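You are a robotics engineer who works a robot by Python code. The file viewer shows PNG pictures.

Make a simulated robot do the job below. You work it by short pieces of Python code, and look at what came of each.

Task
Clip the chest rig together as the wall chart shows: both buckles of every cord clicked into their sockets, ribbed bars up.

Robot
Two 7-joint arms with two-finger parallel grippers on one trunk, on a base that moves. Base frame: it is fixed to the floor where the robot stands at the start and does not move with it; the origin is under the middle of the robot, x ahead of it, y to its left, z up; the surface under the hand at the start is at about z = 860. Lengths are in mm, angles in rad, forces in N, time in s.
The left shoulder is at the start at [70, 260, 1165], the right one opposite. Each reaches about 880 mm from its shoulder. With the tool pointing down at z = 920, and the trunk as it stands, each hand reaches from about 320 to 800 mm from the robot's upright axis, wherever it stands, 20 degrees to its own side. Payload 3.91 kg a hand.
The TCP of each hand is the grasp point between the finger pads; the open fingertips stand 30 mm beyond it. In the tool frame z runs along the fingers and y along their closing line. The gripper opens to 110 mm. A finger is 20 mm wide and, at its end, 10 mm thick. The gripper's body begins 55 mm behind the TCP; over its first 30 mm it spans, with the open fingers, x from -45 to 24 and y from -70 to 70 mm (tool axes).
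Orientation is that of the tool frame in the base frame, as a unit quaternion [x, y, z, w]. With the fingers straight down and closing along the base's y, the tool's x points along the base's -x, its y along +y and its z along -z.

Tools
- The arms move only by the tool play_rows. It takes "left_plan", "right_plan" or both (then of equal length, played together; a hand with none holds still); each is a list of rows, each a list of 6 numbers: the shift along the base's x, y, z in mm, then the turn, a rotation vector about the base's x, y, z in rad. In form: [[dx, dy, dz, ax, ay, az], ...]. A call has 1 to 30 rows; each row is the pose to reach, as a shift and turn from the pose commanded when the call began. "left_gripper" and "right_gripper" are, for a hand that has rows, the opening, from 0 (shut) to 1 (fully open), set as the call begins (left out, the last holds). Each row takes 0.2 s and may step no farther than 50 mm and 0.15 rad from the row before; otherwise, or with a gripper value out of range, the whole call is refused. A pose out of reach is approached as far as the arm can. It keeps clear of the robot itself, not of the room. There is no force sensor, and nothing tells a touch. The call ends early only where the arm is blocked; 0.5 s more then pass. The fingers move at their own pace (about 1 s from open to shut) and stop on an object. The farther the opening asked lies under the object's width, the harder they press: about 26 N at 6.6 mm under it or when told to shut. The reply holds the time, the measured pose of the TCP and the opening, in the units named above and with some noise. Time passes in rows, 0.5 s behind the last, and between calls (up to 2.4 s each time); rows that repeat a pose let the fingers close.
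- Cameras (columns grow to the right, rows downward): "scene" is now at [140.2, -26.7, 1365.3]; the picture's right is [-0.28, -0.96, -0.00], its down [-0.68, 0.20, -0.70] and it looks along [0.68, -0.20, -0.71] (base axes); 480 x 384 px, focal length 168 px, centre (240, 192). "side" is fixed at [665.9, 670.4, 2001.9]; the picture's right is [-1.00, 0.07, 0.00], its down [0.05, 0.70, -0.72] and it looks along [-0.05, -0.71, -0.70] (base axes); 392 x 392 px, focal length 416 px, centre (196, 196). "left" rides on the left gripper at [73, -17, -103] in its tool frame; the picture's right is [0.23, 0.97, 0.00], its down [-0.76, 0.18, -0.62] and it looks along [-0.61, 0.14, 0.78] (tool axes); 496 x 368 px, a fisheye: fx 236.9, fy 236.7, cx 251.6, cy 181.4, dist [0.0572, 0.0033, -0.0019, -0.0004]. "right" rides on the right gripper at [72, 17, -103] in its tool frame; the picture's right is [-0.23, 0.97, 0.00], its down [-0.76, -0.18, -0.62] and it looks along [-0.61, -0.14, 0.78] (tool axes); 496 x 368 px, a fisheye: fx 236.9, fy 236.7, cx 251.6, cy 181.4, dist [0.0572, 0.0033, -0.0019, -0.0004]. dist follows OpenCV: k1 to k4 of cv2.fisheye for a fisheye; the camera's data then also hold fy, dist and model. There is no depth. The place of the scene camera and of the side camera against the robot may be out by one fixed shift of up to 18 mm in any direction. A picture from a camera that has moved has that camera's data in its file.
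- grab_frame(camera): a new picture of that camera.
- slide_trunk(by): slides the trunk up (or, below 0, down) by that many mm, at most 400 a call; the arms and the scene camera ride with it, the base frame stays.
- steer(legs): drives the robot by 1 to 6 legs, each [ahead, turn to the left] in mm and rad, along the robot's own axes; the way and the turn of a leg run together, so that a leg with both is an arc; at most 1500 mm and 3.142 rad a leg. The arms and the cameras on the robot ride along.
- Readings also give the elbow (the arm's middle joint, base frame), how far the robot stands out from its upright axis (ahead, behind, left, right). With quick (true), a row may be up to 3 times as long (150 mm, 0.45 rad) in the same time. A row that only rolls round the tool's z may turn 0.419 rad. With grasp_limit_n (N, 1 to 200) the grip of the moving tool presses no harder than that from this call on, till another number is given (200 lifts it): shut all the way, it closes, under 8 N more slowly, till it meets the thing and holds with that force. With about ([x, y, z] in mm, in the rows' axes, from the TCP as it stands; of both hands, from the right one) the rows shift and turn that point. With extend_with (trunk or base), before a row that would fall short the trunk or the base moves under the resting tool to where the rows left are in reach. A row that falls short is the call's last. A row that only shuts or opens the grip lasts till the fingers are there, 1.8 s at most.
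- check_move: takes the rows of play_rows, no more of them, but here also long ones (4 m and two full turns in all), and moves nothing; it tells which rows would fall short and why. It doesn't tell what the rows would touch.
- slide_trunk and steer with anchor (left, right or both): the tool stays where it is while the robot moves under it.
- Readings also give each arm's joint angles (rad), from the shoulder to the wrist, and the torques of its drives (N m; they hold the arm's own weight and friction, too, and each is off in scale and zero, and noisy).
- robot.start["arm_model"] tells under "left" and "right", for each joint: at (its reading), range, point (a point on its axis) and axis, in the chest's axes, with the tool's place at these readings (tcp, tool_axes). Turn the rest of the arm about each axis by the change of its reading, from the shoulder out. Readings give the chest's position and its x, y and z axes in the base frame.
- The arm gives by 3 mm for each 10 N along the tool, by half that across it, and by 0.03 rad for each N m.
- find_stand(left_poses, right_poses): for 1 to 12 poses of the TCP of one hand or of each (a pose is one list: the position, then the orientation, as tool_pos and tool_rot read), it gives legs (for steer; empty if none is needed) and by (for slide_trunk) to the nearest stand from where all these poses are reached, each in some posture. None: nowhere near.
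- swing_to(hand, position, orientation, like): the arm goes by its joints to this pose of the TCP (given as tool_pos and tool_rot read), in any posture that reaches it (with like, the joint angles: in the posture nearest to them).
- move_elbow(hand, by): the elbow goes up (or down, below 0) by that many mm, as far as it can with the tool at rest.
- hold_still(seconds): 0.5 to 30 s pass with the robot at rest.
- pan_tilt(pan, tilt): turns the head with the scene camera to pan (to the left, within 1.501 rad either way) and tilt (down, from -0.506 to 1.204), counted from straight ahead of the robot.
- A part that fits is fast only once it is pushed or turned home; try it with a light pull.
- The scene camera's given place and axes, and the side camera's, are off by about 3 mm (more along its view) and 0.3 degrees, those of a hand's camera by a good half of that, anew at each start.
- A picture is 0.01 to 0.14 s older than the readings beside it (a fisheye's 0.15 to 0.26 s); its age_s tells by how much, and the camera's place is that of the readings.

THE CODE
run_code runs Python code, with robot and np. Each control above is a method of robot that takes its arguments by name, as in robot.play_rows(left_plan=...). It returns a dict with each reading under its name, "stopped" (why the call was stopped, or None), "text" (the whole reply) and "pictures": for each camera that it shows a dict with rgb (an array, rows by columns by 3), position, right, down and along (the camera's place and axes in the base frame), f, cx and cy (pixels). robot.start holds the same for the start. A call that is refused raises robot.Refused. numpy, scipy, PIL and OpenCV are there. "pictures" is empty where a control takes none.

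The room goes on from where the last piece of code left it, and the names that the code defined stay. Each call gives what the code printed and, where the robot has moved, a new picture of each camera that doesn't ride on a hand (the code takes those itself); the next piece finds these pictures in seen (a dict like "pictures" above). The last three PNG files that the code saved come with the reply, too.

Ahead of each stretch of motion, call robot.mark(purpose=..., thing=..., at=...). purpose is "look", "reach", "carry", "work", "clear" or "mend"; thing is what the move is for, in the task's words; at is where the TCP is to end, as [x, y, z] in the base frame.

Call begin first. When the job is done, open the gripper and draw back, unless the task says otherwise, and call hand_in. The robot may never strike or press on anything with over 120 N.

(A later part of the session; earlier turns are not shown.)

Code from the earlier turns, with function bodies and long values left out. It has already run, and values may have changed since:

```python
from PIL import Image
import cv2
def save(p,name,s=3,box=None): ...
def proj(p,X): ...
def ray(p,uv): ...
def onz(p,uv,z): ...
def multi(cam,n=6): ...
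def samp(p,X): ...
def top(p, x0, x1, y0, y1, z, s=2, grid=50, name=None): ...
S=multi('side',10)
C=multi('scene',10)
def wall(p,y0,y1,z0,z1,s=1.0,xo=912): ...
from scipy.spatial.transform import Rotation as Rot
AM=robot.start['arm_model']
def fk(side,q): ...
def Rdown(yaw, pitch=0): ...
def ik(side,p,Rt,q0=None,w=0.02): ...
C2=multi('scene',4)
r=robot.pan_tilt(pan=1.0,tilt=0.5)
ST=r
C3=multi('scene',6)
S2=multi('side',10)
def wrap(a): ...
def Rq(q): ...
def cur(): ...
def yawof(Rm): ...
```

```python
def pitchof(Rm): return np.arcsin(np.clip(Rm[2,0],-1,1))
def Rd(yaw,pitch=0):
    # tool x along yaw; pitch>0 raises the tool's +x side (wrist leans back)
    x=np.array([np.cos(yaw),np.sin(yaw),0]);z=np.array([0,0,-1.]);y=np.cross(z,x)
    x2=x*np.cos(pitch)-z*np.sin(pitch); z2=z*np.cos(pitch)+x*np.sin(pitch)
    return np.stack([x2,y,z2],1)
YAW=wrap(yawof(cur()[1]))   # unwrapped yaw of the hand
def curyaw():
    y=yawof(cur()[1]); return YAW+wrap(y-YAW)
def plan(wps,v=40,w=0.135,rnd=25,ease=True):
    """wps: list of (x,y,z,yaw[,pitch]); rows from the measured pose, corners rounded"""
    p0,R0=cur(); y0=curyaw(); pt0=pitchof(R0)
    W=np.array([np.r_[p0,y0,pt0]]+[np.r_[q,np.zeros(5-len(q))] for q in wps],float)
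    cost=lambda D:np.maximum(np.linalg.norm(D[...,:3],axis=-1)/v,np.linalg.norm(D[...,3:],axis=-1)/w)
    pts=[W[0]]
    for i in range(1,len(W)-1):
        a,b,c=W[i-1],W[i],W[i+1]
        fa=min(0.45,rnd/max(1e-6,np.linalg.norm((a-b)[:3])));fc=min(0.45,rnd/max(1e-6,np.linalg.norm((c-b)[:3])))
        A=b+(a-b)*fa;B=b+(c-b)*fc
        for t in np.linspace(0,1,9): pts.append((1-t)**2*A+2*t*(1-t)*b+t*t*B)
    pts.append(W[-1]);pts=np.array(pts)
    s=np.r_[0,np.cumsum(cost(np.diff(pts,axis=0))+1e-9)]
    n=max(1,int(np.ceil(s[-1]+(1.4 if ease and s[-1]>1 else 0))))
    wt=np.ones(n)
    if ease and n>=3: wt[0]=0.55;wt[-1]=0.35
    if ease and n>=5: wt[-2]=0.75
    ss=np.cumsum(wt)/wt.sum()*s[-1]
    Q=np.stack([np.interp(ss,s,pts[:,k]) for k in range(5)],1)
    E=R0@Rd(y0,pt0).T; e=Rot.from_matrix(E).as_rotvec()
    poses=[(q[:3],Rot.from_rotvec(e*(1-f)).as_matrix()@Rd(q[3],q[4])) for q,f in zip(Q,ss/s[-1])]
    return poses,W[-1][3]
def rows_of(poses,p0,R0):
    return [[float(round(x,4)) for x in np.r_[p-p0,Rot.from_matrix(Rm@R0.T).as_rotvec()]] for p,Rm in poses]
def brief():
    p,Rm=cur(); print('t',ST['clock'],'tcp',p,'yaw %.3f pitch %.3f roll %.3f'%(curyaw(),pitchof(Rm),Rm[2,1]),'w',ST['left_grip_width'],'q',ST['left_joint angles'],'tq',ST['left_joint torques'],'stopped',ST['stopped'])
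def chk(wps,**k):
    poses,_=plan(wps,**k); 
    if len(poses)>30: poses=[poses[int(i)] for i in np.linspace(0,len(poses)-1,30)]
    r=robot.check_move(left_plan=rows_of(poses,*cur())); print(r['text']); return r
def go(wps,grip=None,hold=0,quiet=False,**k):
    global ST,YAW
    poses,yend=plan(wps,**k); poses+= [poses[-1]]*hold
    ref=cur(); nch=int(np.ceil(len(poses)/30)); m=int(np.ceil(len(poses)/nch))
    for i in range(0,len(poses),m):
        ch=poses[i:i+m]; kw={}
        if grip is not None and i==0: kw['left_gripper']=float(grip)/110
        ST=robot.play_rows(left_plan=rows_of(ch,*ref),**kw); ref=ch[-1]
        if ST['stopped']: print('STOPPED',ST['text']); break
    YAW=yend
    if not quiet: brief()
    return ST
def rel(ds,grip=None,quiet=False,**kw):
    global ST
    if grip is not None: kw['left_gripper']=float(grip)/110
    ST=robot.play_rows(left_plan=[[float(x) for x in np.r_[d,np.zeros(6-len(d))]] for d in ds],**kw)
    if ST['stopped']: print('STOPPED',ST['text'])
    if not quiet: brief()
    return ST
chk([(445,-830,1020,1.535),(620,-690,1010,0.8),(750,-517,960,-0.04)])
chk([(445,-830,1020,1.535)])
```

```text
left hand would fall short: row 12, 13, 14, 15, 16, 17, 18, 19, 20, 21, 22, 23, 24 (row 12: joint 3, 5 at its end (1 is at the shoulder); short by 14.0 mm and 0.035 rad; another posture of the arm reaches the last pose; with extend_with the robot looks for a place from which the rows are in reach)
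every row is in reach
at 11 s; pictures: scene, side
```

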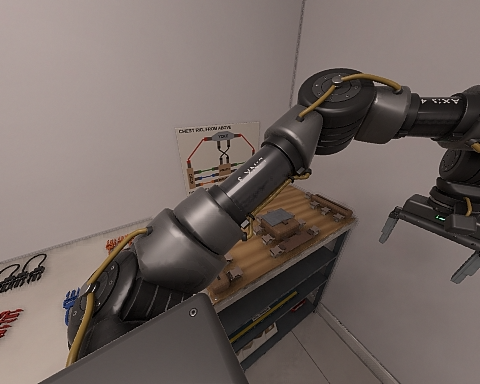

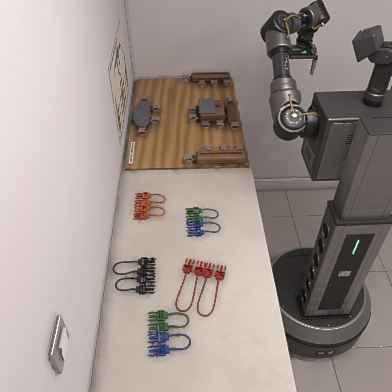

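```python
RG=np.array(AM['left']['range'])
# fast closed-form IK by swivel angle (left arm, chest frame)
_,R00,P00=fk('left',np.zeros(7))
AX=[]
for i in range(7):
    q=np.zeros(7);q[i]=0.5; AX.append(Rot.from_matrix(fk('left',q)[1]@R00.T).as_rotvec()/0.5)
print(np.round(AX,2))
SH=P00[1];EL=P00[3];WR=P00[5];LT=190.0
def ikall(p,Rt,n=72):
    w=p-LT*Rt[:,2]; d=np.linalg.norm(w-SH)
    q4s=np.linspace(0.22,2.513,400); ws=EL+Rot.from_rotvec(q4s[:,None]*AX[3]).apply(WR-EL); ds=np.linalg.norm(ws-SH,axis=1)
    if d>ds.max() or d<ds.min(): return np.zeros((0,9))
    q4=np.interp(d,ds[::-1],q4s[::-1]); R4=Rot.from_rotvec(q4*AX[3]); w0=EL+R4.apply(WR-EL)-SH
    u=(w-SH)/d; up=np.array([0,0,1.])-u[2]*u; up/=np.linalg.norm(up)
    u0=w0/np.linalg.norm(w0); e0=(EL-SH)-((EL-SH)@u0)*u0; e0/=np.linalg.norm(e0)
    Rb=Rot.from_matrix(np.stack([u,up,np.cross(u,up)],1)@np.stack([u0,e0,np.cross(u0,e0)],1).T)
    sw=np.linspace(-np.pi/2*1.2,np.pi/2*1.2,n); Rs=Rot.from_rotvec(sw[:,None]*u)*Rb
    a=Rs.as_euler('YXZ'); sg=np.array([np.sign(AX[0][1]),np.sign(AX[1][0]),np.sign(AX[2][2])])
    Rw=(Rs*R4).inv()*Rot.from_matrix(Rt@R00.T); b=Rw.as_euler('ZYZ'); sg2=np.array([np.sign(AX[4][2]),np.sign(AX[5][1]),np.sign(AX[6][2])])
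    out=[]; ez=(SH+Rs.apply(EL-SH))[:,2]
    for A in (a,np.c_[a[:,0]+np.pi,np.pi-a[:,1],a[:,2]+np.pi]):
        for B in (b,np.c_[b[:,0]+np.pi,-b[:,1],b[:,2]+np.pi]):
            Q=np.c_[wrap(A*sg),np.full(n,q4),wrap(B*sg2)]
            ok=np.all((Q[:,:6]>=RG[:6,0])&(Q[:,:6]<=RG[:6,1]),1)
            out.append(np.c_[Q,sw,ez][ok])
    return np.vstack(out)
T=ikall(np.array([400,550,-265.]),Rd(0.5)); print(fk('left',T[0,:7])[0],T[0].round(2))
for dz in [-265,-365,-440]:
    print('dz',dz)
    for fw,lf in [(550,400),(380,400),(380,550),(550,550),(380,700),(330,830),(200,780),(60,780),(200,590),(-100,590)]:
        T=ikall(np.array([fw,lf,dz*1.]),Rd(0.5))
        if len(T)==0: print(fw,lf,'none');continue
        s=''
        for nm,m in (('q2<90',T[:,1]<np.pi/2),('q2>90',T[:,1]>=np.pi/2)):
            t=T[m]
            if len(t):
                mg=np.min(np.minimum(t[:,:6]-RG[:6,0],RG[:6,1]-t[:,:6]),1); b=t[np.argmax(mg)]
                s+=' | %s sw %.1f..%.1f best mg %.2f sw %.1f q%s'%(nm,t[:,7].min(),t[:,7].max(),mg.max(),b[7],b[:6].round(1))
        print(fw,lf,s)
```

```text
[[ 0. -1.  0.]
 [ 1. -0.  0.]
 [-0.  0.  1.]
 [-0. -1.  0.]
 [ 1. -0.  0.]
 [-0. -1.  0.]
 [-0.  0.  1.]]
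[ 401.30728215  749.21391198 -104.92061105] [-0.0000e+00  1.2300e+00  9.0000e-02  1.9300e+00  1.2700e+00 -1.7600e+00
 -2.3200e+00 -1.8800e+00 -1.2582e+02]
dz -265
550 400  | q2<90 sw -1.9..1.1 best mg 0.20 sw -1.9 q[ 1.   0.9 -1.   1.7  1.3 -1.7] | q2>90 sw -0.9..-0.6 best mg 0.13 sw -0.7 q[-1.   2.4  0.4  1.7 -1.1  0.8]
380 400  | q2<90 sw -1.9..-1.2 best mg 0.19 sw -1.9 q[ 0.4  1.2 -0.4  2.3  1.3 -1.8] | q2>90 sw -1.2..-1.1 best mg 0.04 sw -1.2 q[-1.1  1.8  0.7  2.3  1.4 -1.2]
380 550  | q2<90 sw -1.9..1.9 best mg 0.22 sw 0.6 q[2.1 0.2 2.3 2.  1.2 0.6] | q2>90 sw -1.5..-0.1 best mg 0.31 sw -0.5 q[-0.5  2.2 -0.3  2.  -1.2  0.5]
550 550  | q2<90 sw -1.9..1.9 best mg 0.33 sw 0.9 q[1.8 0.1 2.2 1.4 1.1 1. ] | q2>90 sw -1.0..-0.2 best mg 0.17 sw -0.5 q[-1.   2.4  0.1  1.4 -0.7  0.8]
380 700  | q2<90 sw -1.9..1.9 best mg 0.39 sw 0.7 q[2.  0.5 2.2 1.5 1.  0.9] | q2>90 sw -1.2..0.4 best mg 0.54 sw -0.6 q[-0.5  2.  -0.4  1.5 -0.9  0.8]
330 830  | q2<90 sw -1.9..1.9 best mg 0.46 sw 0.8 q[1.8 0.8 2.1 1.  1.  1.1] | q2>90 sw -1.4..0.5 best mg 0.63 sw -0.7 q[-0.5  1.9 -0.3  1.  -0.8  1. ]
200 780  | q2<90 sw -1.9..1.9 best mg 0.57 sw 0.6 q[2.2 0.8 2.  1.5 0.9 0.8] | q2>90 sw -1.9..0.8 best mg 0.54 sw -0.6 q[ 0.3  2.  -1.3  1.5 -0.9  0.8]
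60 780  | q2<90 sw -1.9..1.9 best mg 0.50 sw 0.6 q[2.4 1.  1.7 1.6 1.  0.8] | q2>90 sw -1.9..1.0 best mg 0.43 sw 0.1 q[-0.1  2.1 -1.6  1.6  0.3  0.5]
200 590  | q2<90 sw -1.9..1.9 best mg 0.28 sw 0.1 q[2.7 0.7 2.1 2.2 0.8 0.1] | q2>90 sw -1.9..0.4 best mg 0.26 sw -0.2 q[-0.2  2.3 -1.1  2.2 -1.2  0.2]
-100 590  | q2<90 sw 1.3..1.9 best mg 0.19 sw 1.9 q[ 0.9  1.   2.2  2.2 -1.3 -1.8] | q2>90 sw -0.3..0.6 best mg 0.27 sw 0.2 q[ 0.3  2.3 -2.2  2.2  1.1  0.3]
dz -365
550 400  | q2<90 sw -1.9..1.4 best mg 0.35 sw -1.9 q[ 0.8  0.9 -0.9  1.6  1.1 -1.6]
380 400  | q2<90 sw -1.9..1.1 best mg 0.35 sw -1.8 q[ 0.2  1.1 -0.5  2.2  1.  -1.6] | q2>90 sw -0.8..-0.3 best mg 0.09 sw -0.4 q[-1.1  2.4  0.   2.2  1.1 -0.4]
380 550  | q2<90 sw -1.9..1.9 best mg 0.37 sw -1.9 q[-0.2  1.1  0.1  1.9  1.1 -1.6] | q2>90 sw -1.1..0.1 best mg 0.23 sw -0.3 q[-0.9  2.3 -0.2  1.9 -1.2  0.3]
550 550  | q2<90 sw -1.9..1.9 best mg 0.33 sw 1.9 q[ 1.1 -0.1  1.5  1.3 -1.1 -1.5]
380 700  | q2<90 sw -1.9..1.9 best mg 0.34 sw 1.9 q[ 1.1  0.3  1.6  1.4 -1.1 -1.6] | q2>90 sw -1.0..0.2 best mg 0.26 sw -0.7 q[-0.9  1.8  0.   1.4 -1.1  0.8]
330 830  | q2<90 sw -1.9..1.9 best mg 0.36 sw -0.9 q[ 1.3  1.4 -2.   0.9 -1.1  1. ]
200 780  | q2<90 sw -1.9..1.9 best mg 0.34 sw -0.1 q[ 2.6  1.2  2.2  1.4 -0.2  0.5] | q2>90 sw -1.9..0.5 best mg 0.72 sw -0.4 q[-0.   1.8 -1.2  1.4 -0.7  0.6]
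60 780  | q2<90 sw -1.9..1.9 best mg 0.57 sw 0.5 q[2.4 1.2 1.9 1.5 0.9 0.6] | q2>90 sw -1.9..0.7 best mg 0.66 sw 0.1 q[-0.1  1.9 -1.5  1.5  0.2  0.4]
200 590  | q2<90 sw -1.9..1.9 best mg 0.39 sw 1.8 q[ 1.1  0.2  1.9  2.1 -1.1 -1.6] | q2>90 sw -1.9..0.6 best mg 0.39 sw -0.2 q[-0.4  2.1 -0.9  2.1  1.  -0.2]
-100 590  | q2<90 sw -1.9..1.9 best mg 0.24 sw 1.4 q[ 1.3  1.2  2.3  2.1 -1.2 -1.2] | q2>90 sw -0.6..1.0 best mg 0.16 sw 0.2 q[ 0.5  2.1 -2.4  2.1 -1.3 -0.2]
dz -440
550 400  | q2<90 sw -1.9..1.9 best mg 0.44 sw -1.9 q[ 0.7  0.8 -0.9  1.4  1.  -1.5]
380 400  | q2<90 sw -1.9..1.2 best mg 0.49 sw -1.8 q[ 0.2  1.  -0.6  2.   0.9 -1.5]
380 550  | q2<90 sw -1.9..1.9 best mg 0.50 sw -1.9 q[-0.1  1.  -0.   1.7  1.  -1.5]
550 550  | q2<90 sw -1.9..1.9 best mg 0.39 sw -1.9 q[ 0.7  0.9 -0.7  1.1  1.1 -1.4]
380 700  | q2<90 sw -1.9..1.9 best mg 0.41 sw 1.9 q[ 1.   0.3  1.7  1.3 -1.1 -1.4]
330 830  | q2<90 sw -1.9..1.9 best mg 0.59 sw -0.7 q[ 1.   1.3 -1.9  0.6 -0.8  0.9]
200 780  | q2<90 sw -1.9..1.9 best mg 0.41 sw 1.9 q[ 0.9  0.6  2.   1.3 -1.1 -1.4] | q2>90 sw -1.9..0.1 best mg 0.69 sw -0.4 q[-0.4  1.7 -0.9  1.3 -0.8  0.5]
60 780  | q2<90 sw -1.9..1.9 best mg 0.51 sw 0.2 q[2.4 1.4 2.1 1.4 0.6 0.4] | q2>90 sw -1.9..0.4 best mg 0.84 sw 0.0 q[ 0.   1.7 -1.6  1.4  0.1  0.4]
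200 590  | q2<90 sw -1.9..1.9 best mg 0.52 sw 1.8 q[ 1.   0.1  2.   2.  -0.9 -1.5] | q2>90 sw -1.9..0.2 best mg 0.54 sw -0.3 q[-0.6  1.8 -0.7  2.   0.9 -0.3]
-100 590  | q2<90 sw -1.9..1.0 best mg 0.26 sw 0.8 q[ 2.   1.5  2.1  1.9 -1.2 -0.7] | q2>90 sw -0.7..0.8 best mg 0.26 sw 0.8 q[-0.8  1.7 -1.4  1.9 -1.2 -0.7]
at 11 s; pictures: none, as the robot has not moved
```

```python
W5=P00[4]
q4s=np.linspace(0.22,2.513,400); ds=np.linalg.norm(EL+Rot.from_rotvec(q4s[:,None]*AX[3]).apply(W5-EL)-SH,axis=1)
nrm=lambda a:a/np.linalg.norm(a,axis=-1,keepdims=True)
def ikall(p,Rt,n=120):
    w6=p-LT*Rt[:,2]; sw=np.linspace(-np.pi,np.pi,n,endpoint=False); l=np.tile(nrm(w6-SH),(n,1))
    for it in range(40):
        w=w6-78*l; d=np.linalg.norm(w-SH,axis=1)
        q4=np.interp(d,ds[::-1],q4s[::-1]); R4=Rot.from_rotvec(q4[:,None]*AX[3]); u0=nrm(EL+R4.apply(W5-EL)-SH)
        u=nrm(w-SH); up=nrm(np.array([0,0,1.])-u[:,2:]*u); e0=nrm((EL-SH)-(u0@(EL-SH))[:,None]*u0)
        Rb=Rot.from_matrix(np.stack([u,up,np.cross(u,up)],2)@np.stack([u0,e0,np.cross(u0,e0)],1))
        Rs=Rot.from_rotvec(sw[:,None]*u)*Rb; Rf=Rs*R4
        a5=Rf.apply([1,0,0]); f=Rf.apply([0,0,-1]); l2=nrm(Rt[:,2]-(a5@Rt[:,2])[:,None]*a5); l2*=np.sign(np.sum(l2*f,1))[:,None]
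        err=np.linalg.norm(l2-l,axis=1); l=nrm(0.5*l+0.5*l2)
    a=Rs.as_euler('YXZ')*[-1,1,1]; b=(Rf.inv()*Rot.from_matrix(Rt@R00.T)).as_euler('XYZ')*[1,-1,1]
    el=SH+Rs.apply(EL-SH); out=[]
    for A in (a,np.c_[a[:,0]+np.pi,np.pi-a[:,1],a[:,2]+np.pi]):
        for B in (b,np.c_[b[:,0]+np.pi,np.pi-b[:,1],b[:,2]+np.pi]):
            Q=np.c_[wrap(A),q4,wrap(B)]
            ok=np.all((Q[:,:6]>=RG[:6,0])&(Q[:,:6]<=RG[:6,1]),1)&(err<0.01)&(d<ds.max())&(d>ds.min())
            out.append(np.c_[Q,sw,el][ok])
    return np.vstack(out)
T=ikall(np.array([400,550,-265.]),Rd(0.5)); print(fk('left',T[0,:7])[0],T[0].round(2))
import matplotlib; matplotlib.use('Agg'); import matplotlib.pyplot as plt
tg=[(550,400),(380,400),(380,550),(550,550),(380,700),(330,830),(200,780),(60,780),(200,590),(-100,590)]
fig,ax=plt.subplots(3,len(tg),figsize=(22,10),sharey=True)
for i,dz in enumerate([-265,-365,-465]):
    for j,(fw,lf) in enumerate(tg):
        T=ikall(np.array([fw,lf,dz*1.]),Rd(0.5)); a=ax[i,j]; a.set_title(str((fw,lf,dz))); a.set_xlim(0,6.3);a.grid()
        if len(T):
            s=np.mod(-T[:,7]+1.57,2*np.pi)
            for k,c in zip([0,1,2,4,5],'rgbmc'): a.plot(s,T[:,k],c+'.',ms=3)
            a.plot(s,(T[:,10]-dz)/100,'k.',ms=2)
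plt.tight_layout();plt.savefig('a.png',dpi=80)
```

```text
[ 399.97954911  550.06707825 -264.47948882] [ 2.0200e+00  1.3400e+00 -2.1300e+00  1.8400e+00 -1.4300e+00  6.0000e-02
 -5.9000e-01 -1.4100e+00  1.7874e+02  6.2243e+02  3.4070e+01]
Traceback (most recent call last):
  File "code12", line 24, in <module>
    import matplotlib; matplotlib.use('Agg'); import matplotlib.pyplot as plt
    ^^^^^^^^^^^^^^^^^
ModuleNotFoundError: No module named 'matplotlib'
at 11 s; pictures: none, as the robot has not moved
```

```python
def pm(tg,dzs,name):
    Wd,H=190,300; im=np.full((H*len(dzs),Wd*len(tg),3),255,np.uint8)
    for i,dz in enumerate(dzs):
        for j,(fw,lf) in enumerate(tg):
            T=ikall(np.array([fw,lf,dz*1.]),Rd(0.5)); ox,oy=j*Wd,i*H
            cv2.rectangle(im,(ox,oy),(ox+Wd,oy+H),(0,0,0)); cv2.putText(im,str((fw,lf,dz)),(ox+4,oy+14),0,0.45,(0,0,0))
            for v in range(-3,4): cv2.line(im,(ox,int(oy+H/2-v*45)),(ox+Wd,int(oy+H/2-v*45)),(220,220,220) if v else (120,120,120))
            for v in range(1,4): cv2.line(im,(int(ox+v*Wd/4),oy+20),(int(ox+v*Wd/4),oy+H),(220,220,220))
            for t in T:
                s=np.mod(-t[7]+1.57,2*np.pi)/2/np.pi*Wd
                for val,c in zip([t[0],t[1],t[2],t[4],t[5],(t[10]-dz)/200],[(255,0,0),(0,170,0),(0,0,255),(255,0,255),(0,200,200),(0,0,0)]):
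                    cv2.circle(im,(int(ox+s),int(oy+H/2-val*45)),1,c,-1)
    Image.fromarray(im).save(name)
pm(tg,[-265,-365,-465],'a.png')
```

```text
Traceback (most recent call last):
  File "code13", line 15, in <module>
    pm(tg,[-265,-365,-465],'a.png')
       ^^
NameError: name 'tg' is not defined
at 11 s; pictures: none, as the robot has not moved
```

```python
tg=[(550,400),(380,400),(380,550),(550,550),(380,700),(330,830),(200,780),(60,780),(200,590),(-100,590)]
pm(tg,[-265,-365,-465],'a.png')
```

```text
at 11 s; pictures: a.png
```

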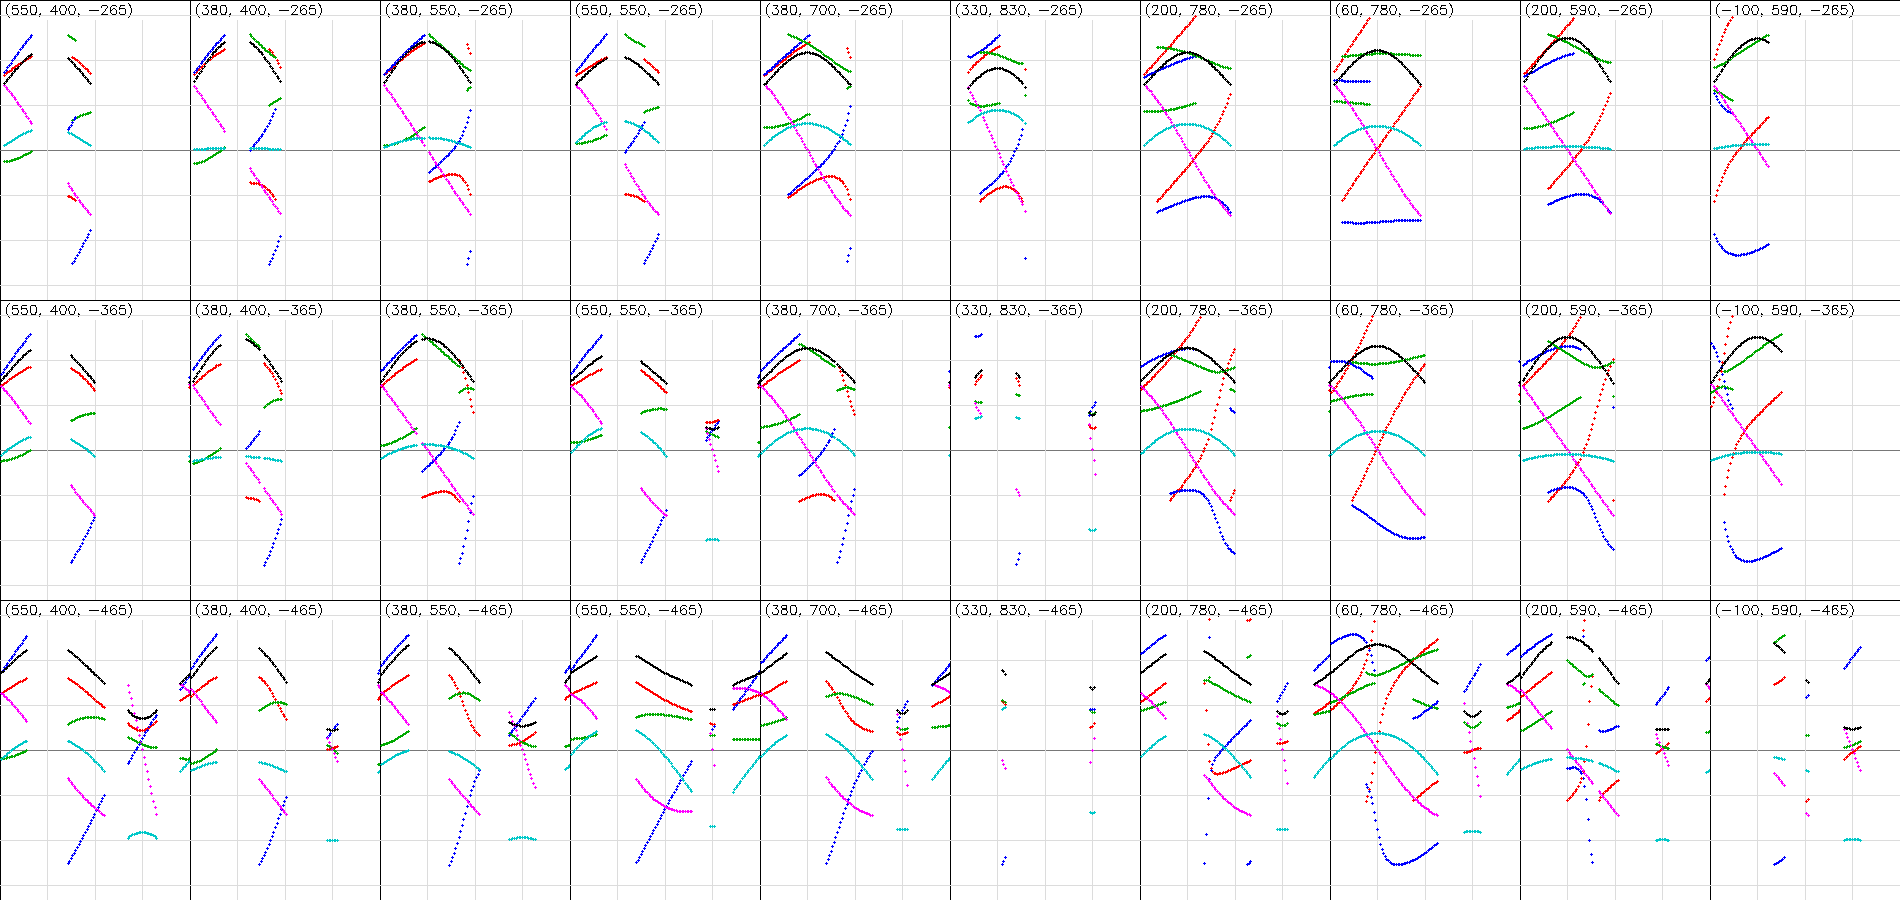

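```python
def best(fw,lf,dz,br,yaw=0.5):
    T=ikall(np.array([fw,lf,dz*1.]),Rd(yaw),n=60)
    T=T[np.abs(T[:,7])<1.7]
    T=T[(T[:,1]>1.62)&(T[:,0]<1.2)] if br=='A' else T[(T[:,1]<1.52)&(T[:,2]>0)]
    if not len(T): return None,None
    mg=np.min(np.minimum(T[:,:6]-RG[:6,0],RG[:6,1]-T[:,:6]),1); return mg.max(),T[np.argmax(mg)]
for br in 'AB':
  for dz in [-280,-90]:
    print(br,dz,'   lf:',list(range(850,349,-100)))
    for fw in range(650,-151,-100):
        s=''
        for lf in range(850,349,-100):
            m,t=best(fw,lf,dz,br); s+='      -     ' if m is None else ' %.2f(%5.0f)'%(m,np.degrees(0.5-t[6]))
        print('%5d'%fw,s)
```

```text
A -280    lf: [850, 750, 650, 550, 450, 350]
  650       -           -           -           -           -           -     
  550       -           -      0.01(   45) 0.10(   52) 0.08(   44) 0.01(   31)
  450       -      0.11(   65) 0.30(   65) 0.33(   54) 0.24(   39) 0.12(   21)
  350  0.07(   73) 0.55(   90) 0.58(   74) 0.48(   57) 0.24(   36) 0.09(   13)
  250  0.61(  104) 0.62(   93) 0.58(   78) 0.25(   60)      -           -     
  150  0.68(  109) 0.55(  103) 0.46(   88) 0.11(   75)      -           -     
   50  0.63(   66) 0.45(   74) 0.35(   86) 0.08(   94)      -           -     
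  -50  0.54(  113) 0.57(   83) 0.50(   96) 0.15(  112)      -           -     
 -150  0.40(  153) 0.29(  118) 0.21(  119) 0.09(  120) 0.05(  148)      -     
A -90    lf: [850, 750, 650, 550, 450, 350]
  650       -           -           -           -           -           -     
  550       -           -      0.05(   85) 0.12(   75) 0.10(   58) 0.05(   42)
  450       -      0.22(  101) 0.25(   84) 0.27(   63) 0.25(   44) 0.19(   25)
  350  0.36(   46) 0.31(   96) 0.29(   78) 0.30(   59) 0.25(   36) 0.09(   13)
  250  0.43(  117) 0.32(  102) 0.26(   82) 0.26(   61)      -           -     
  150  0.41(  123) 0.26(  110) 0.20(   92) 0.11(   70)      -           -     
   50  0.38(   54) 0.21(   64) 0.10(   80) 0.06(  102)      -           -     
  -50  0.36(  145) 0.27(   75) 0.20(   93) 0.09(  114)      -           -     
 -150  0.38(  151) 0.18(   95) 0.09(  108)      -           -           -     
B -280    lf: [850, 750, 650, 550, 450, 350]
  650       -           -           -           -      0.30(  -28) 0.27(  -34)
  550       -           -      0.33(  -11) 0.39(   -5) 0.34(   -6) 0.15(  -10)
  450       -      0.34(    7) 0.45(   16) 0.48(   16) 0.34(   14) 0.15(    6)
  350  0.06(   37) 0.49(   27) 0.53(   35) 0.48(   35) 0.24(   32) 0.09(   22)
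  250  0.51(   36) 0.62(   47) 0.58(   52) 0.25(   56)      -           -     
  150  0.65(   51) 0.68(   61) 0.46(   68) 0.11(   75)      -           -     
   50  0.48(   57) 0.58(   71) 0.43(   84) 0.08(   97)      -           -     
  -50  0.15(   49) 0.44(   78) 0.46(   96) 0.15(  115)      -           -     
 -150       -      0.09(   75) 0.20(   98) 0.11(  120)      -           -     
B -90    lf: [850, 750, 650, 550, 450, 350]
  650       -           -           -           -      0.13(  -34) 0.18(  -41)
  550       -           -      0.24(   -8) 0.37(   -3) 0.36(   -6) 0.18(  -12)
  450       -      0.37(    3) 0.51(   15) 0.50(   16) 0.32(   15) 0.14(    6)
  350  0.32(   46) 0.53(   30) 0.54(   36) 0.48(   37) 0.25(   33) 0.10(   20)
  250  0.37(   29) 0.46(   44) 0.51(   52) 0.26(   55) 0.00(   48)      -     
  150  0.27(   34) 0.41(   57) 0.47(   68) 0.12(   76)      -           -     
   50  0.09(   40) 0.34(   67) 0.43(   83) 0.09(   96)      -           -     
  -50       -      0.18(   72) 0.29(   93) 0.16(  114)      -           -     
 -150       -           -      0.05(   96) 0.08(  120)      -           -
at 11 s; pictures: none, as the robot has not moved
```

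```python
def chest():
    return np.array(ST['chest position']),np.array(ST['chest axes']).T
def tochest(p,Rm):
    c,A=chest(); return A.T@(np.array(p)-c),A.T@Rm
pt=np.array([450,-835,1050.]);Rt=Rd(1.535)
T=ikall(*tochest(pt,Rt)); T=T[(T[:,1]>1.62)&(T[:,0]<1.2)]; print(T.round(2))
mg=np.min(np.minimum(T[:,:6]-RG[:6,0],RG[:6,1]-T[:,:6]),1)
qt=T[len(T)//2,:7]; q0=np.array(ST['left_joint angles']); c,A=chest()
for f in np.linspace(0,1,11):
    p,Rm,pts=fk('left',q0+(qt-q0)*f); print((c+A@p).round(),(c+A@pts[3]).round(),(A@Rm)[:,2].round(2))
```

```text
[[-3.9000e-01  2.0500e+00  5.7000e-01  2.1500e+00 -1.4200e+00  4.3000e-01
   2.3900e+00 -1.3600e+00  1.6611e+02  5.8882e+02  1.6433e+02]
 [-3.5000e-01  2.0800e+00  4.9000e-01  2.1500e+00 -1.3700e+00  4.4000e-01
   2.4000e+00 -1.3100e+00  1.6366e+02  5.8406e+02  1.7486e+02]
 [-3.2000e-01  2.1100e+00  4.3000e-01  2.1600e+00 -1.3100e+00  4.5000e-01
   2.4000e+00 -1.2600e+00  1.6157e+02  5.7884e+02  1.8526e+02]
 [-3.0000e-01  2.1400e+00  3.6000e-01  2.1600e+00 -1.2600e+00  4.5000e-01
   2.4000e+00 -1.2000e+00  1.5988e+02  5.7316e+02  1.9549e+02]
 [-2.8000e-01  2.1700e+00  3.1000e-01  2.1600e+00 -1.2100e+00  4.6000e-01
   2.4100e+00 -1.1500e+00  1.5857e+02  5.6705e+02  2.0552e+02]
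 [-2.6000e-01  2.2100e+00  2.5000e-01  2.1600e+00 -1.1500e+00  4.6000e-01
   2.4100e+00 -1.1000e+00  1.5765e+02  5.6052e+02  2.1533e+02]
 [-2.4000e-01  2.2400e+00  2.0000e-01  2.1700e+00 -1.1000e+00  4.7000e-01
   2.4200e+00 -1.0500e+00  1.5714e+02  5.5358e+02  2.2489e+02]
 [-2.3000e-01  2.2700e+00  1.5000e-01  2.1700e+00 -1.0400e+00  4.7000e-01
   2.4200e+00 -9.9000e-01  1.5702e+02  5.4627e+02  2.3418e+02]
 [-2.3000e-01  2.3100e+00  1.1000e-01  2.1700e+00 -9.9000e-01  4.8000e-01
   2.4300e+00 -9.4000e-01  1.5731e+02  5.3859e+02  2.4315e+02]
 [-2.2000e-01  2.3400e+00  7.0000e-02  2.1700e+00 -9.4000e-01  4.8000e-01
   2.4300e+00 -8.9000e-01  1.5800e+02  5.3057e+02  2.5180e+02]
 [-2.2000e-01  2.3800e+00  2.0000e-02  2.1700e+00 -8.8000e-01  4.9000e-01
   2.4400e+00 -8.4000e-01  1.5909e+02  5.2223e+02  2.6010e+02]
 [-2.2000e-01  2.4100e+00 -2.0000e-02  2.1700e+00 -8.3000e-01  4.9000e-01
   2.4400e+00 -7.9000e-01  1.6059e+02  5.1359e+02  2.6801e+02]
 [-2.2000e-01  2.4400e+00 -6.0000e-02  2.1700e+00 -7.7000e-01  4.9000e-01
   2.4500e+00 -7.3000e-01  1.6248e+02  5.0469e+02  2.7553e+02]
 [-2.2000e-01  2.4800e+00 -9.0000e-02  2.1800e+00 -7.2000e-01  5.0000e-01
   2.4500e+00 -6.8000e-01  1.6477e+02  4.9554e+02  2.8262e+02]
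 [-2.2000e-01  2.5100e+00 -1.3000e-01  2.1800e+00 -6.6000e-01  5.0000e-01
   2.4600e+00 -6.3000e-01  1.6744e+02  4.8618e+02  2.8928e+02]
 [-2.3000e-01  2.5500e+00 -1.7000e-01  2.1800e+00 -6.1000e-01  5.0000e-01
   2.4600e+00 -5.8000e-01  1.7050e+02  4.7662e+02  2.9547e+02]]
[   77. -1025.  1108.] [ 250. -849. 1362.] [-0.  0. -1.]
[   94. -1010.  1044.] [ 331. -876. 1283.] [-0.27  0.18 -0.95]
[ 129. -996.  997.] [ 409. -867. 1201.] [-0.5   0.26 -0.83]
[ 185. -980.  959.] [ 481. -823. 1132.] [-0.67  0.23 -0.71]
[ 259. -956.  931.] [ 543. -753. 1092.] [-0.76  0.11 -0.64]
[ 341. -922.  917.] [ 589. -673. 1089.] [-0.76 -0.02 -0.65]
[ 418. -881.  925.] [ 618. -600. 1124.] [-0.68 -0.13 -0.72]
[ 475. -845.  954.] [ 626. -551. 1189.] [-0.54 -0.18 -0.82]
[ 502. -824.  997.] [ 613. -536. 1270.] [-0.36 -0.16 -0.92]
[ 493. -824. 1035.] [ 578. -561. 1349.] [-0.17 -0.09 -0.98]
[ 450. -835. 1050.] [ 524. -618. 1408.] [ 0.  0. -1.]
at 11 s; pictures: none, as the robot has not moved
```

```python
robot.mark(purpose='reach',thing='orange cord',at=[450,-845,1085])
try:
    ST=robot.swing_to(hand='left',position=[450,-845,1085],orientation=[float(x) for x in Rot.from_matrix(Rd(1.535)).as_quat()],like=[-0.24,2.22,0.25,2.12,-1.15,0.55,2.41])
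    brief(); print(ST['text'])
    V1=multi('left',6); save(V1,'a.png',3)
except robot.Refused as e: print(e)
```

```text
t 16.5 tcp [ 448.8 -843.7 1085.3] yaw 1.537 pitch -0.000 roll -0.003 w 110.2 q [-0.229, 2.276, 0.257, 2.096, -1.154, 0.56, 2.379] tq [8.11, 14.57, 7.28, -6.43, -0.25, 0.15, -0.31] stopped None
clock: 16.5
left_tool_pos: [448.8, -843.7, 1085.3]
left_tool_rot: [0.719, 0.695, -0.001, -0.001]
left_grip_width: 110.2
left_joint angles: [-0.229, 2.276, 0.257, 2.096, -1.154, 0.56, 2.379]
left_joint torques: [8.11, 14.57, 7.28, -6.43, -0.25, 0.15, -0.31]
left_elbow: [529.1, -611.4, 1403.0]
right_tool_pos: [-371.4, -881.4, 1048.5]
right_tool_rot: [0.715, 0.699, -0.001, 0.0]
right_grip_width: 110.0
right_joint angles: [2.255, 0.883, -2.005, 2.105, -1.457, 0.417, 2.723]
right_joint torques: [15.24, -7.42, 7.89, -2.5, -0.11, -0.11, -0.26]
right_elbow: [-549.7, -720.8, 1320.9]
trunk travel left (down, up): [-675.0, 265.0]
robot x, y, heading: [-9.8, -447.2, -1.587]
stands out: [490.0, 284.0, 627.0, 611.0]
chest position: [-9.0, -448.6, 1165.0]
chest axes: [[-0.0201, -0.9998, -0.0002], [0.9998, -0.0201, -0.0001], [0.0001, -0.0002, 1.0]]
head pan, tilt: [1.0, 0.501]
at 17 s; pictures: scene, side, a.png
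```

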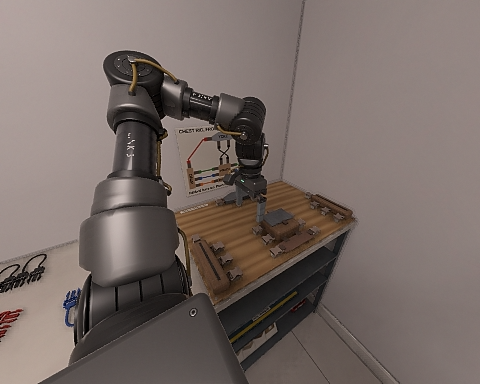

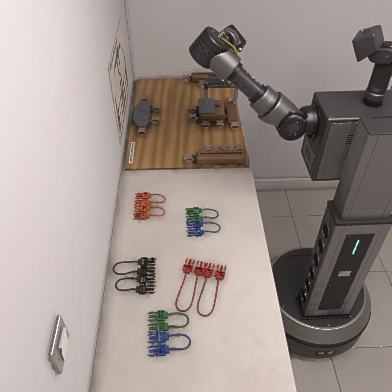

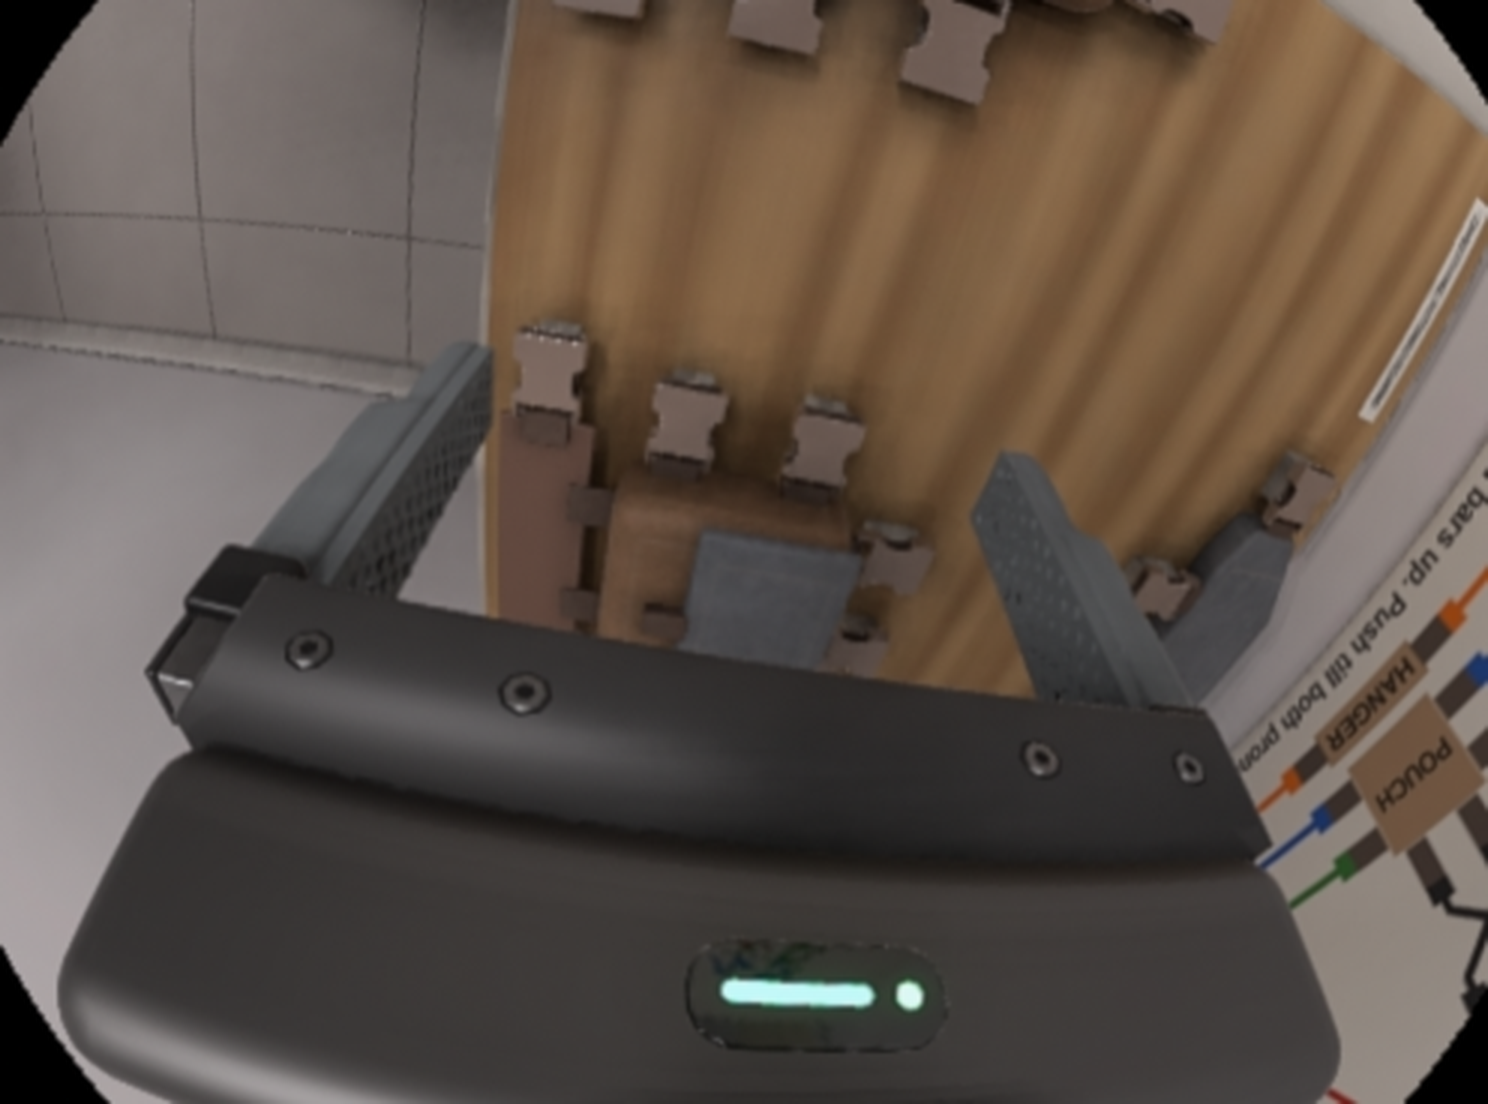

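```python
chk([(490,-770,1000,1.3),(650,-620,980,0.5),(750,-517,950,-0.04),(760,-517,892,-0.04)])
robot.mark(purpose='reach',thing='orange cord',at=[490,-770,1000])
go([(490,-770,1000,1.3)])
V2=multi('left',6); save(V2,'a.png',3)
top(V1,320,640,-1050,-690,903,4,20,'b.png');top(V2,320,640,-1050,-690,903,4,20,'c.png')
```

```text
every row is in reach
t 18.0 tcp [ 490.5 -772.   999. ] yaw 1.293 pitch -0.002 roll 0.003 w 110.2 q [-0.012, 2.061, -0.086, 2.288, -1.168, 0.298, 2.075] tq [4.55, 18.11, 7.28, -4.27, -0.41, 0.32, -0.32] stopped None
at 18 s; pictures: scene, side, a.png, b.png, c.png
```

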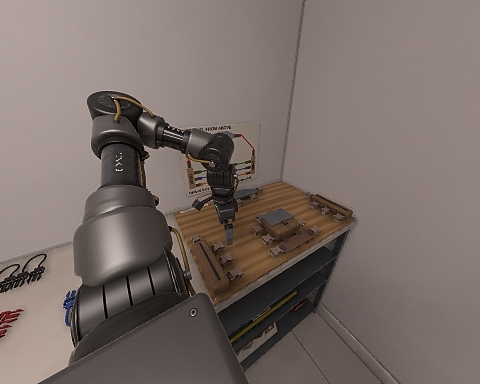

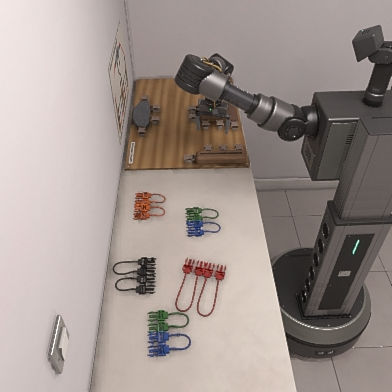

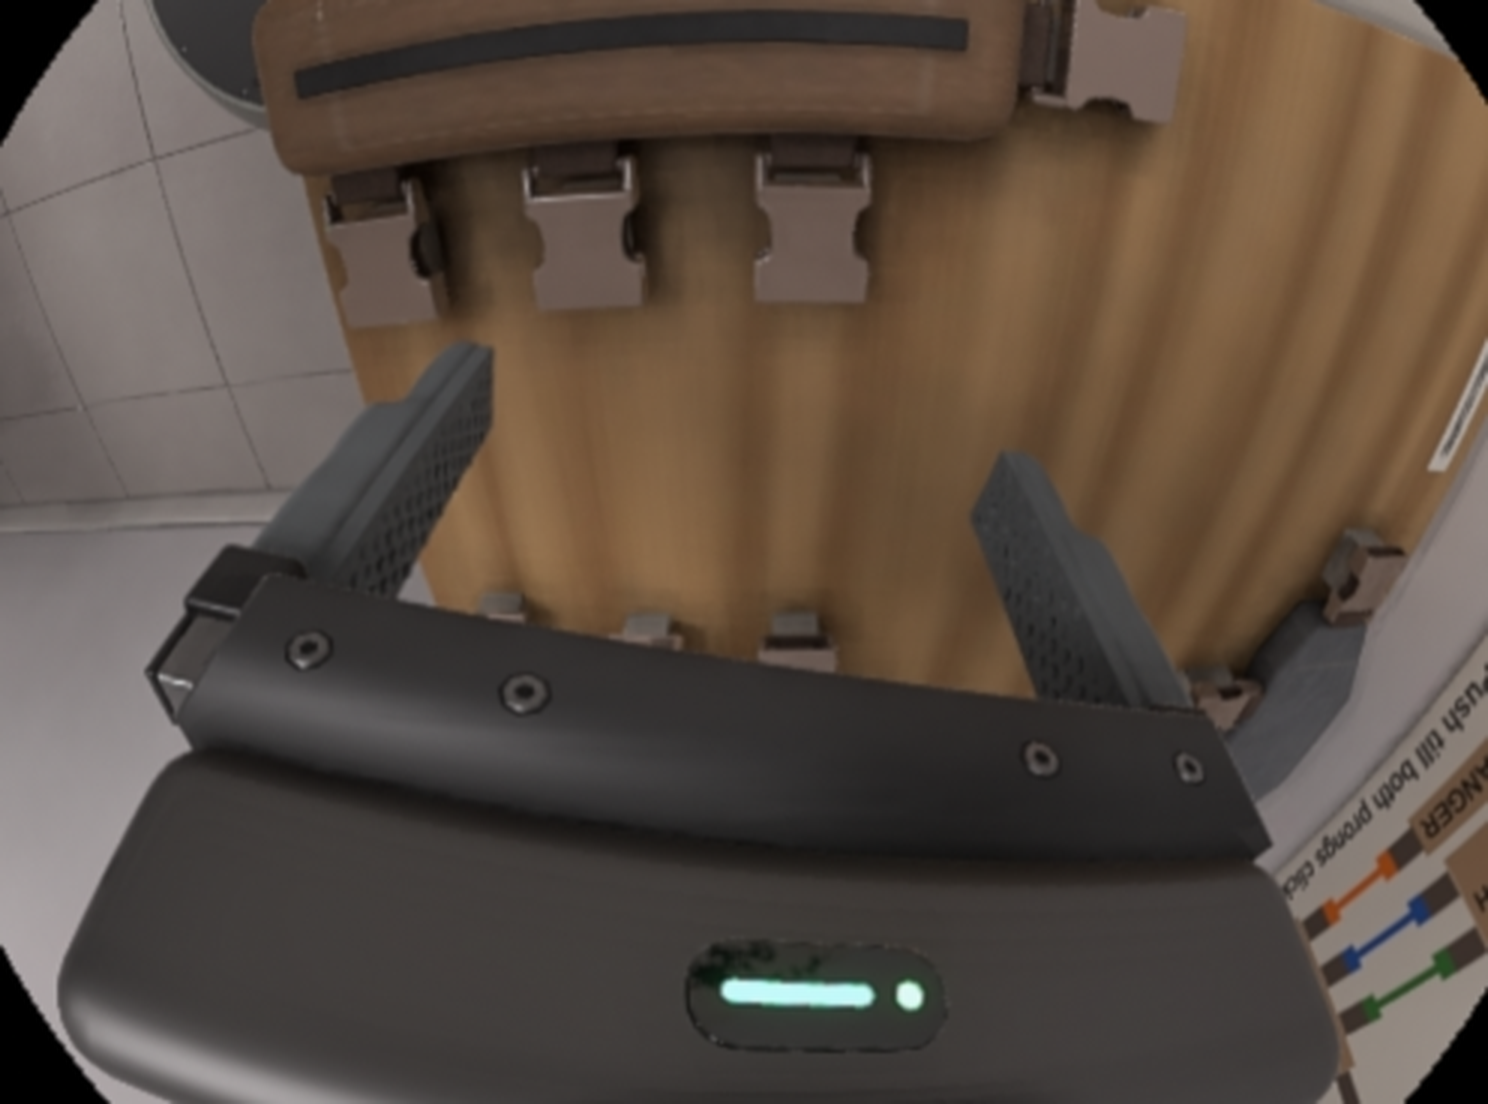

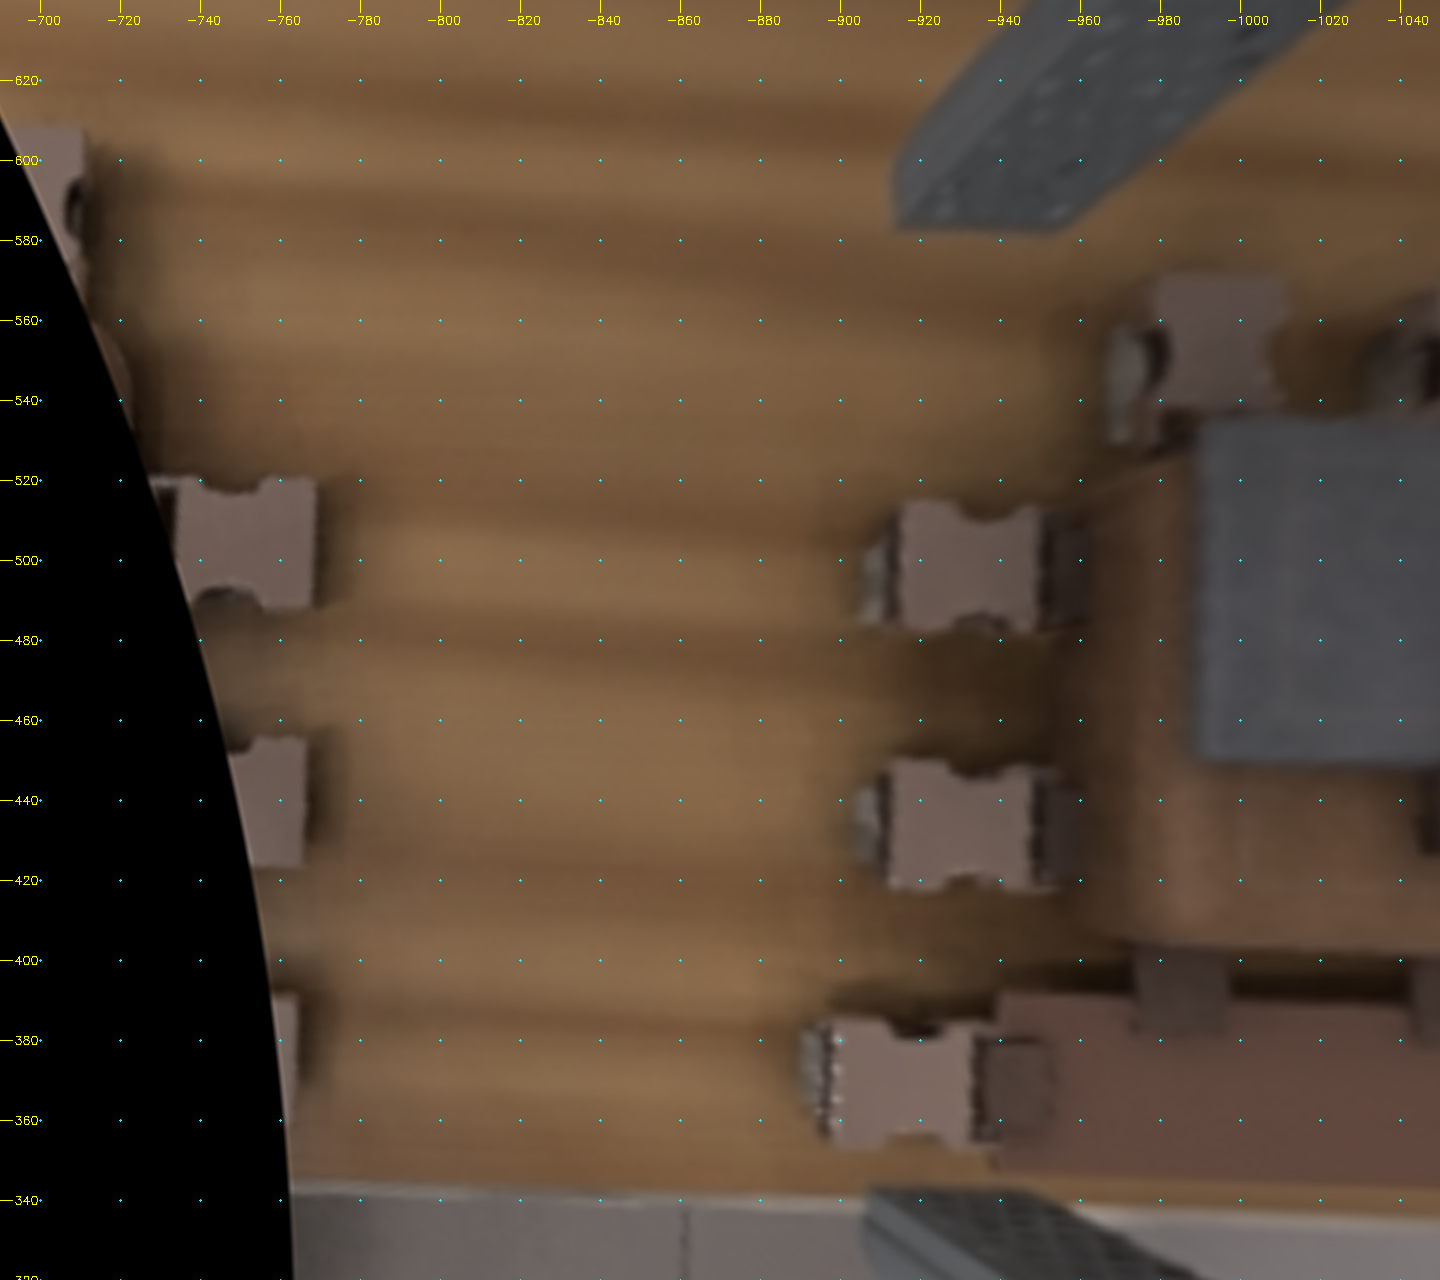

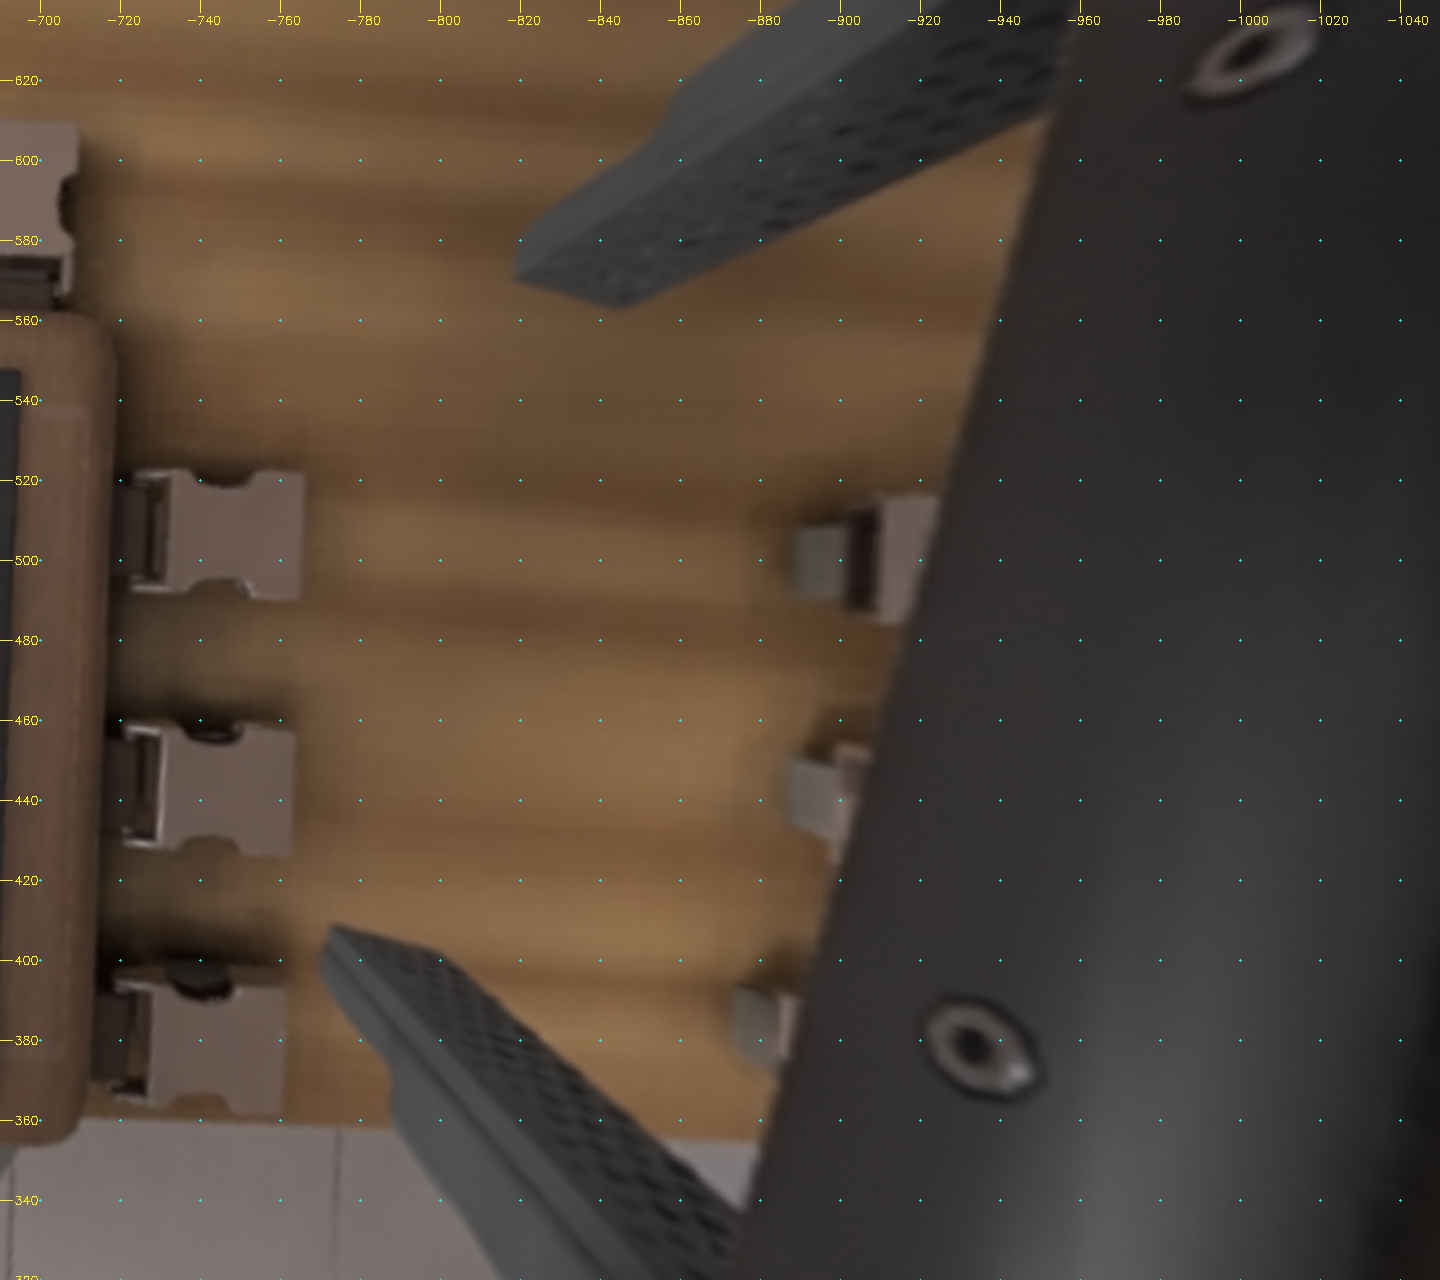

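```python
robot.mark(purpose='reach',thing='orange cord',at=[755,-515,940])
go([(660,-610,985,0.45),(755,-515,940,-0.04)],grip=30)
V3=multi('left',6); save(V3,'a.png',3)
top(V3,690,850,-580,-370,867,7,10,'b.png')
```

```text
t 21.0 tcp [ 755.7 -515.9  939.8] yaw -0.034 pitch 0.002 roll 0.002 w 30.3 q [0.654, 2.227, -1.511, 1.632, -0.803, 0.463, -0.4] tq [-5.93, 19.84, 6.81, -6.04, -0.33, -0.02, -0.22] stopped None
at 21 s; pictures: scene, side, a.png, b.png
```

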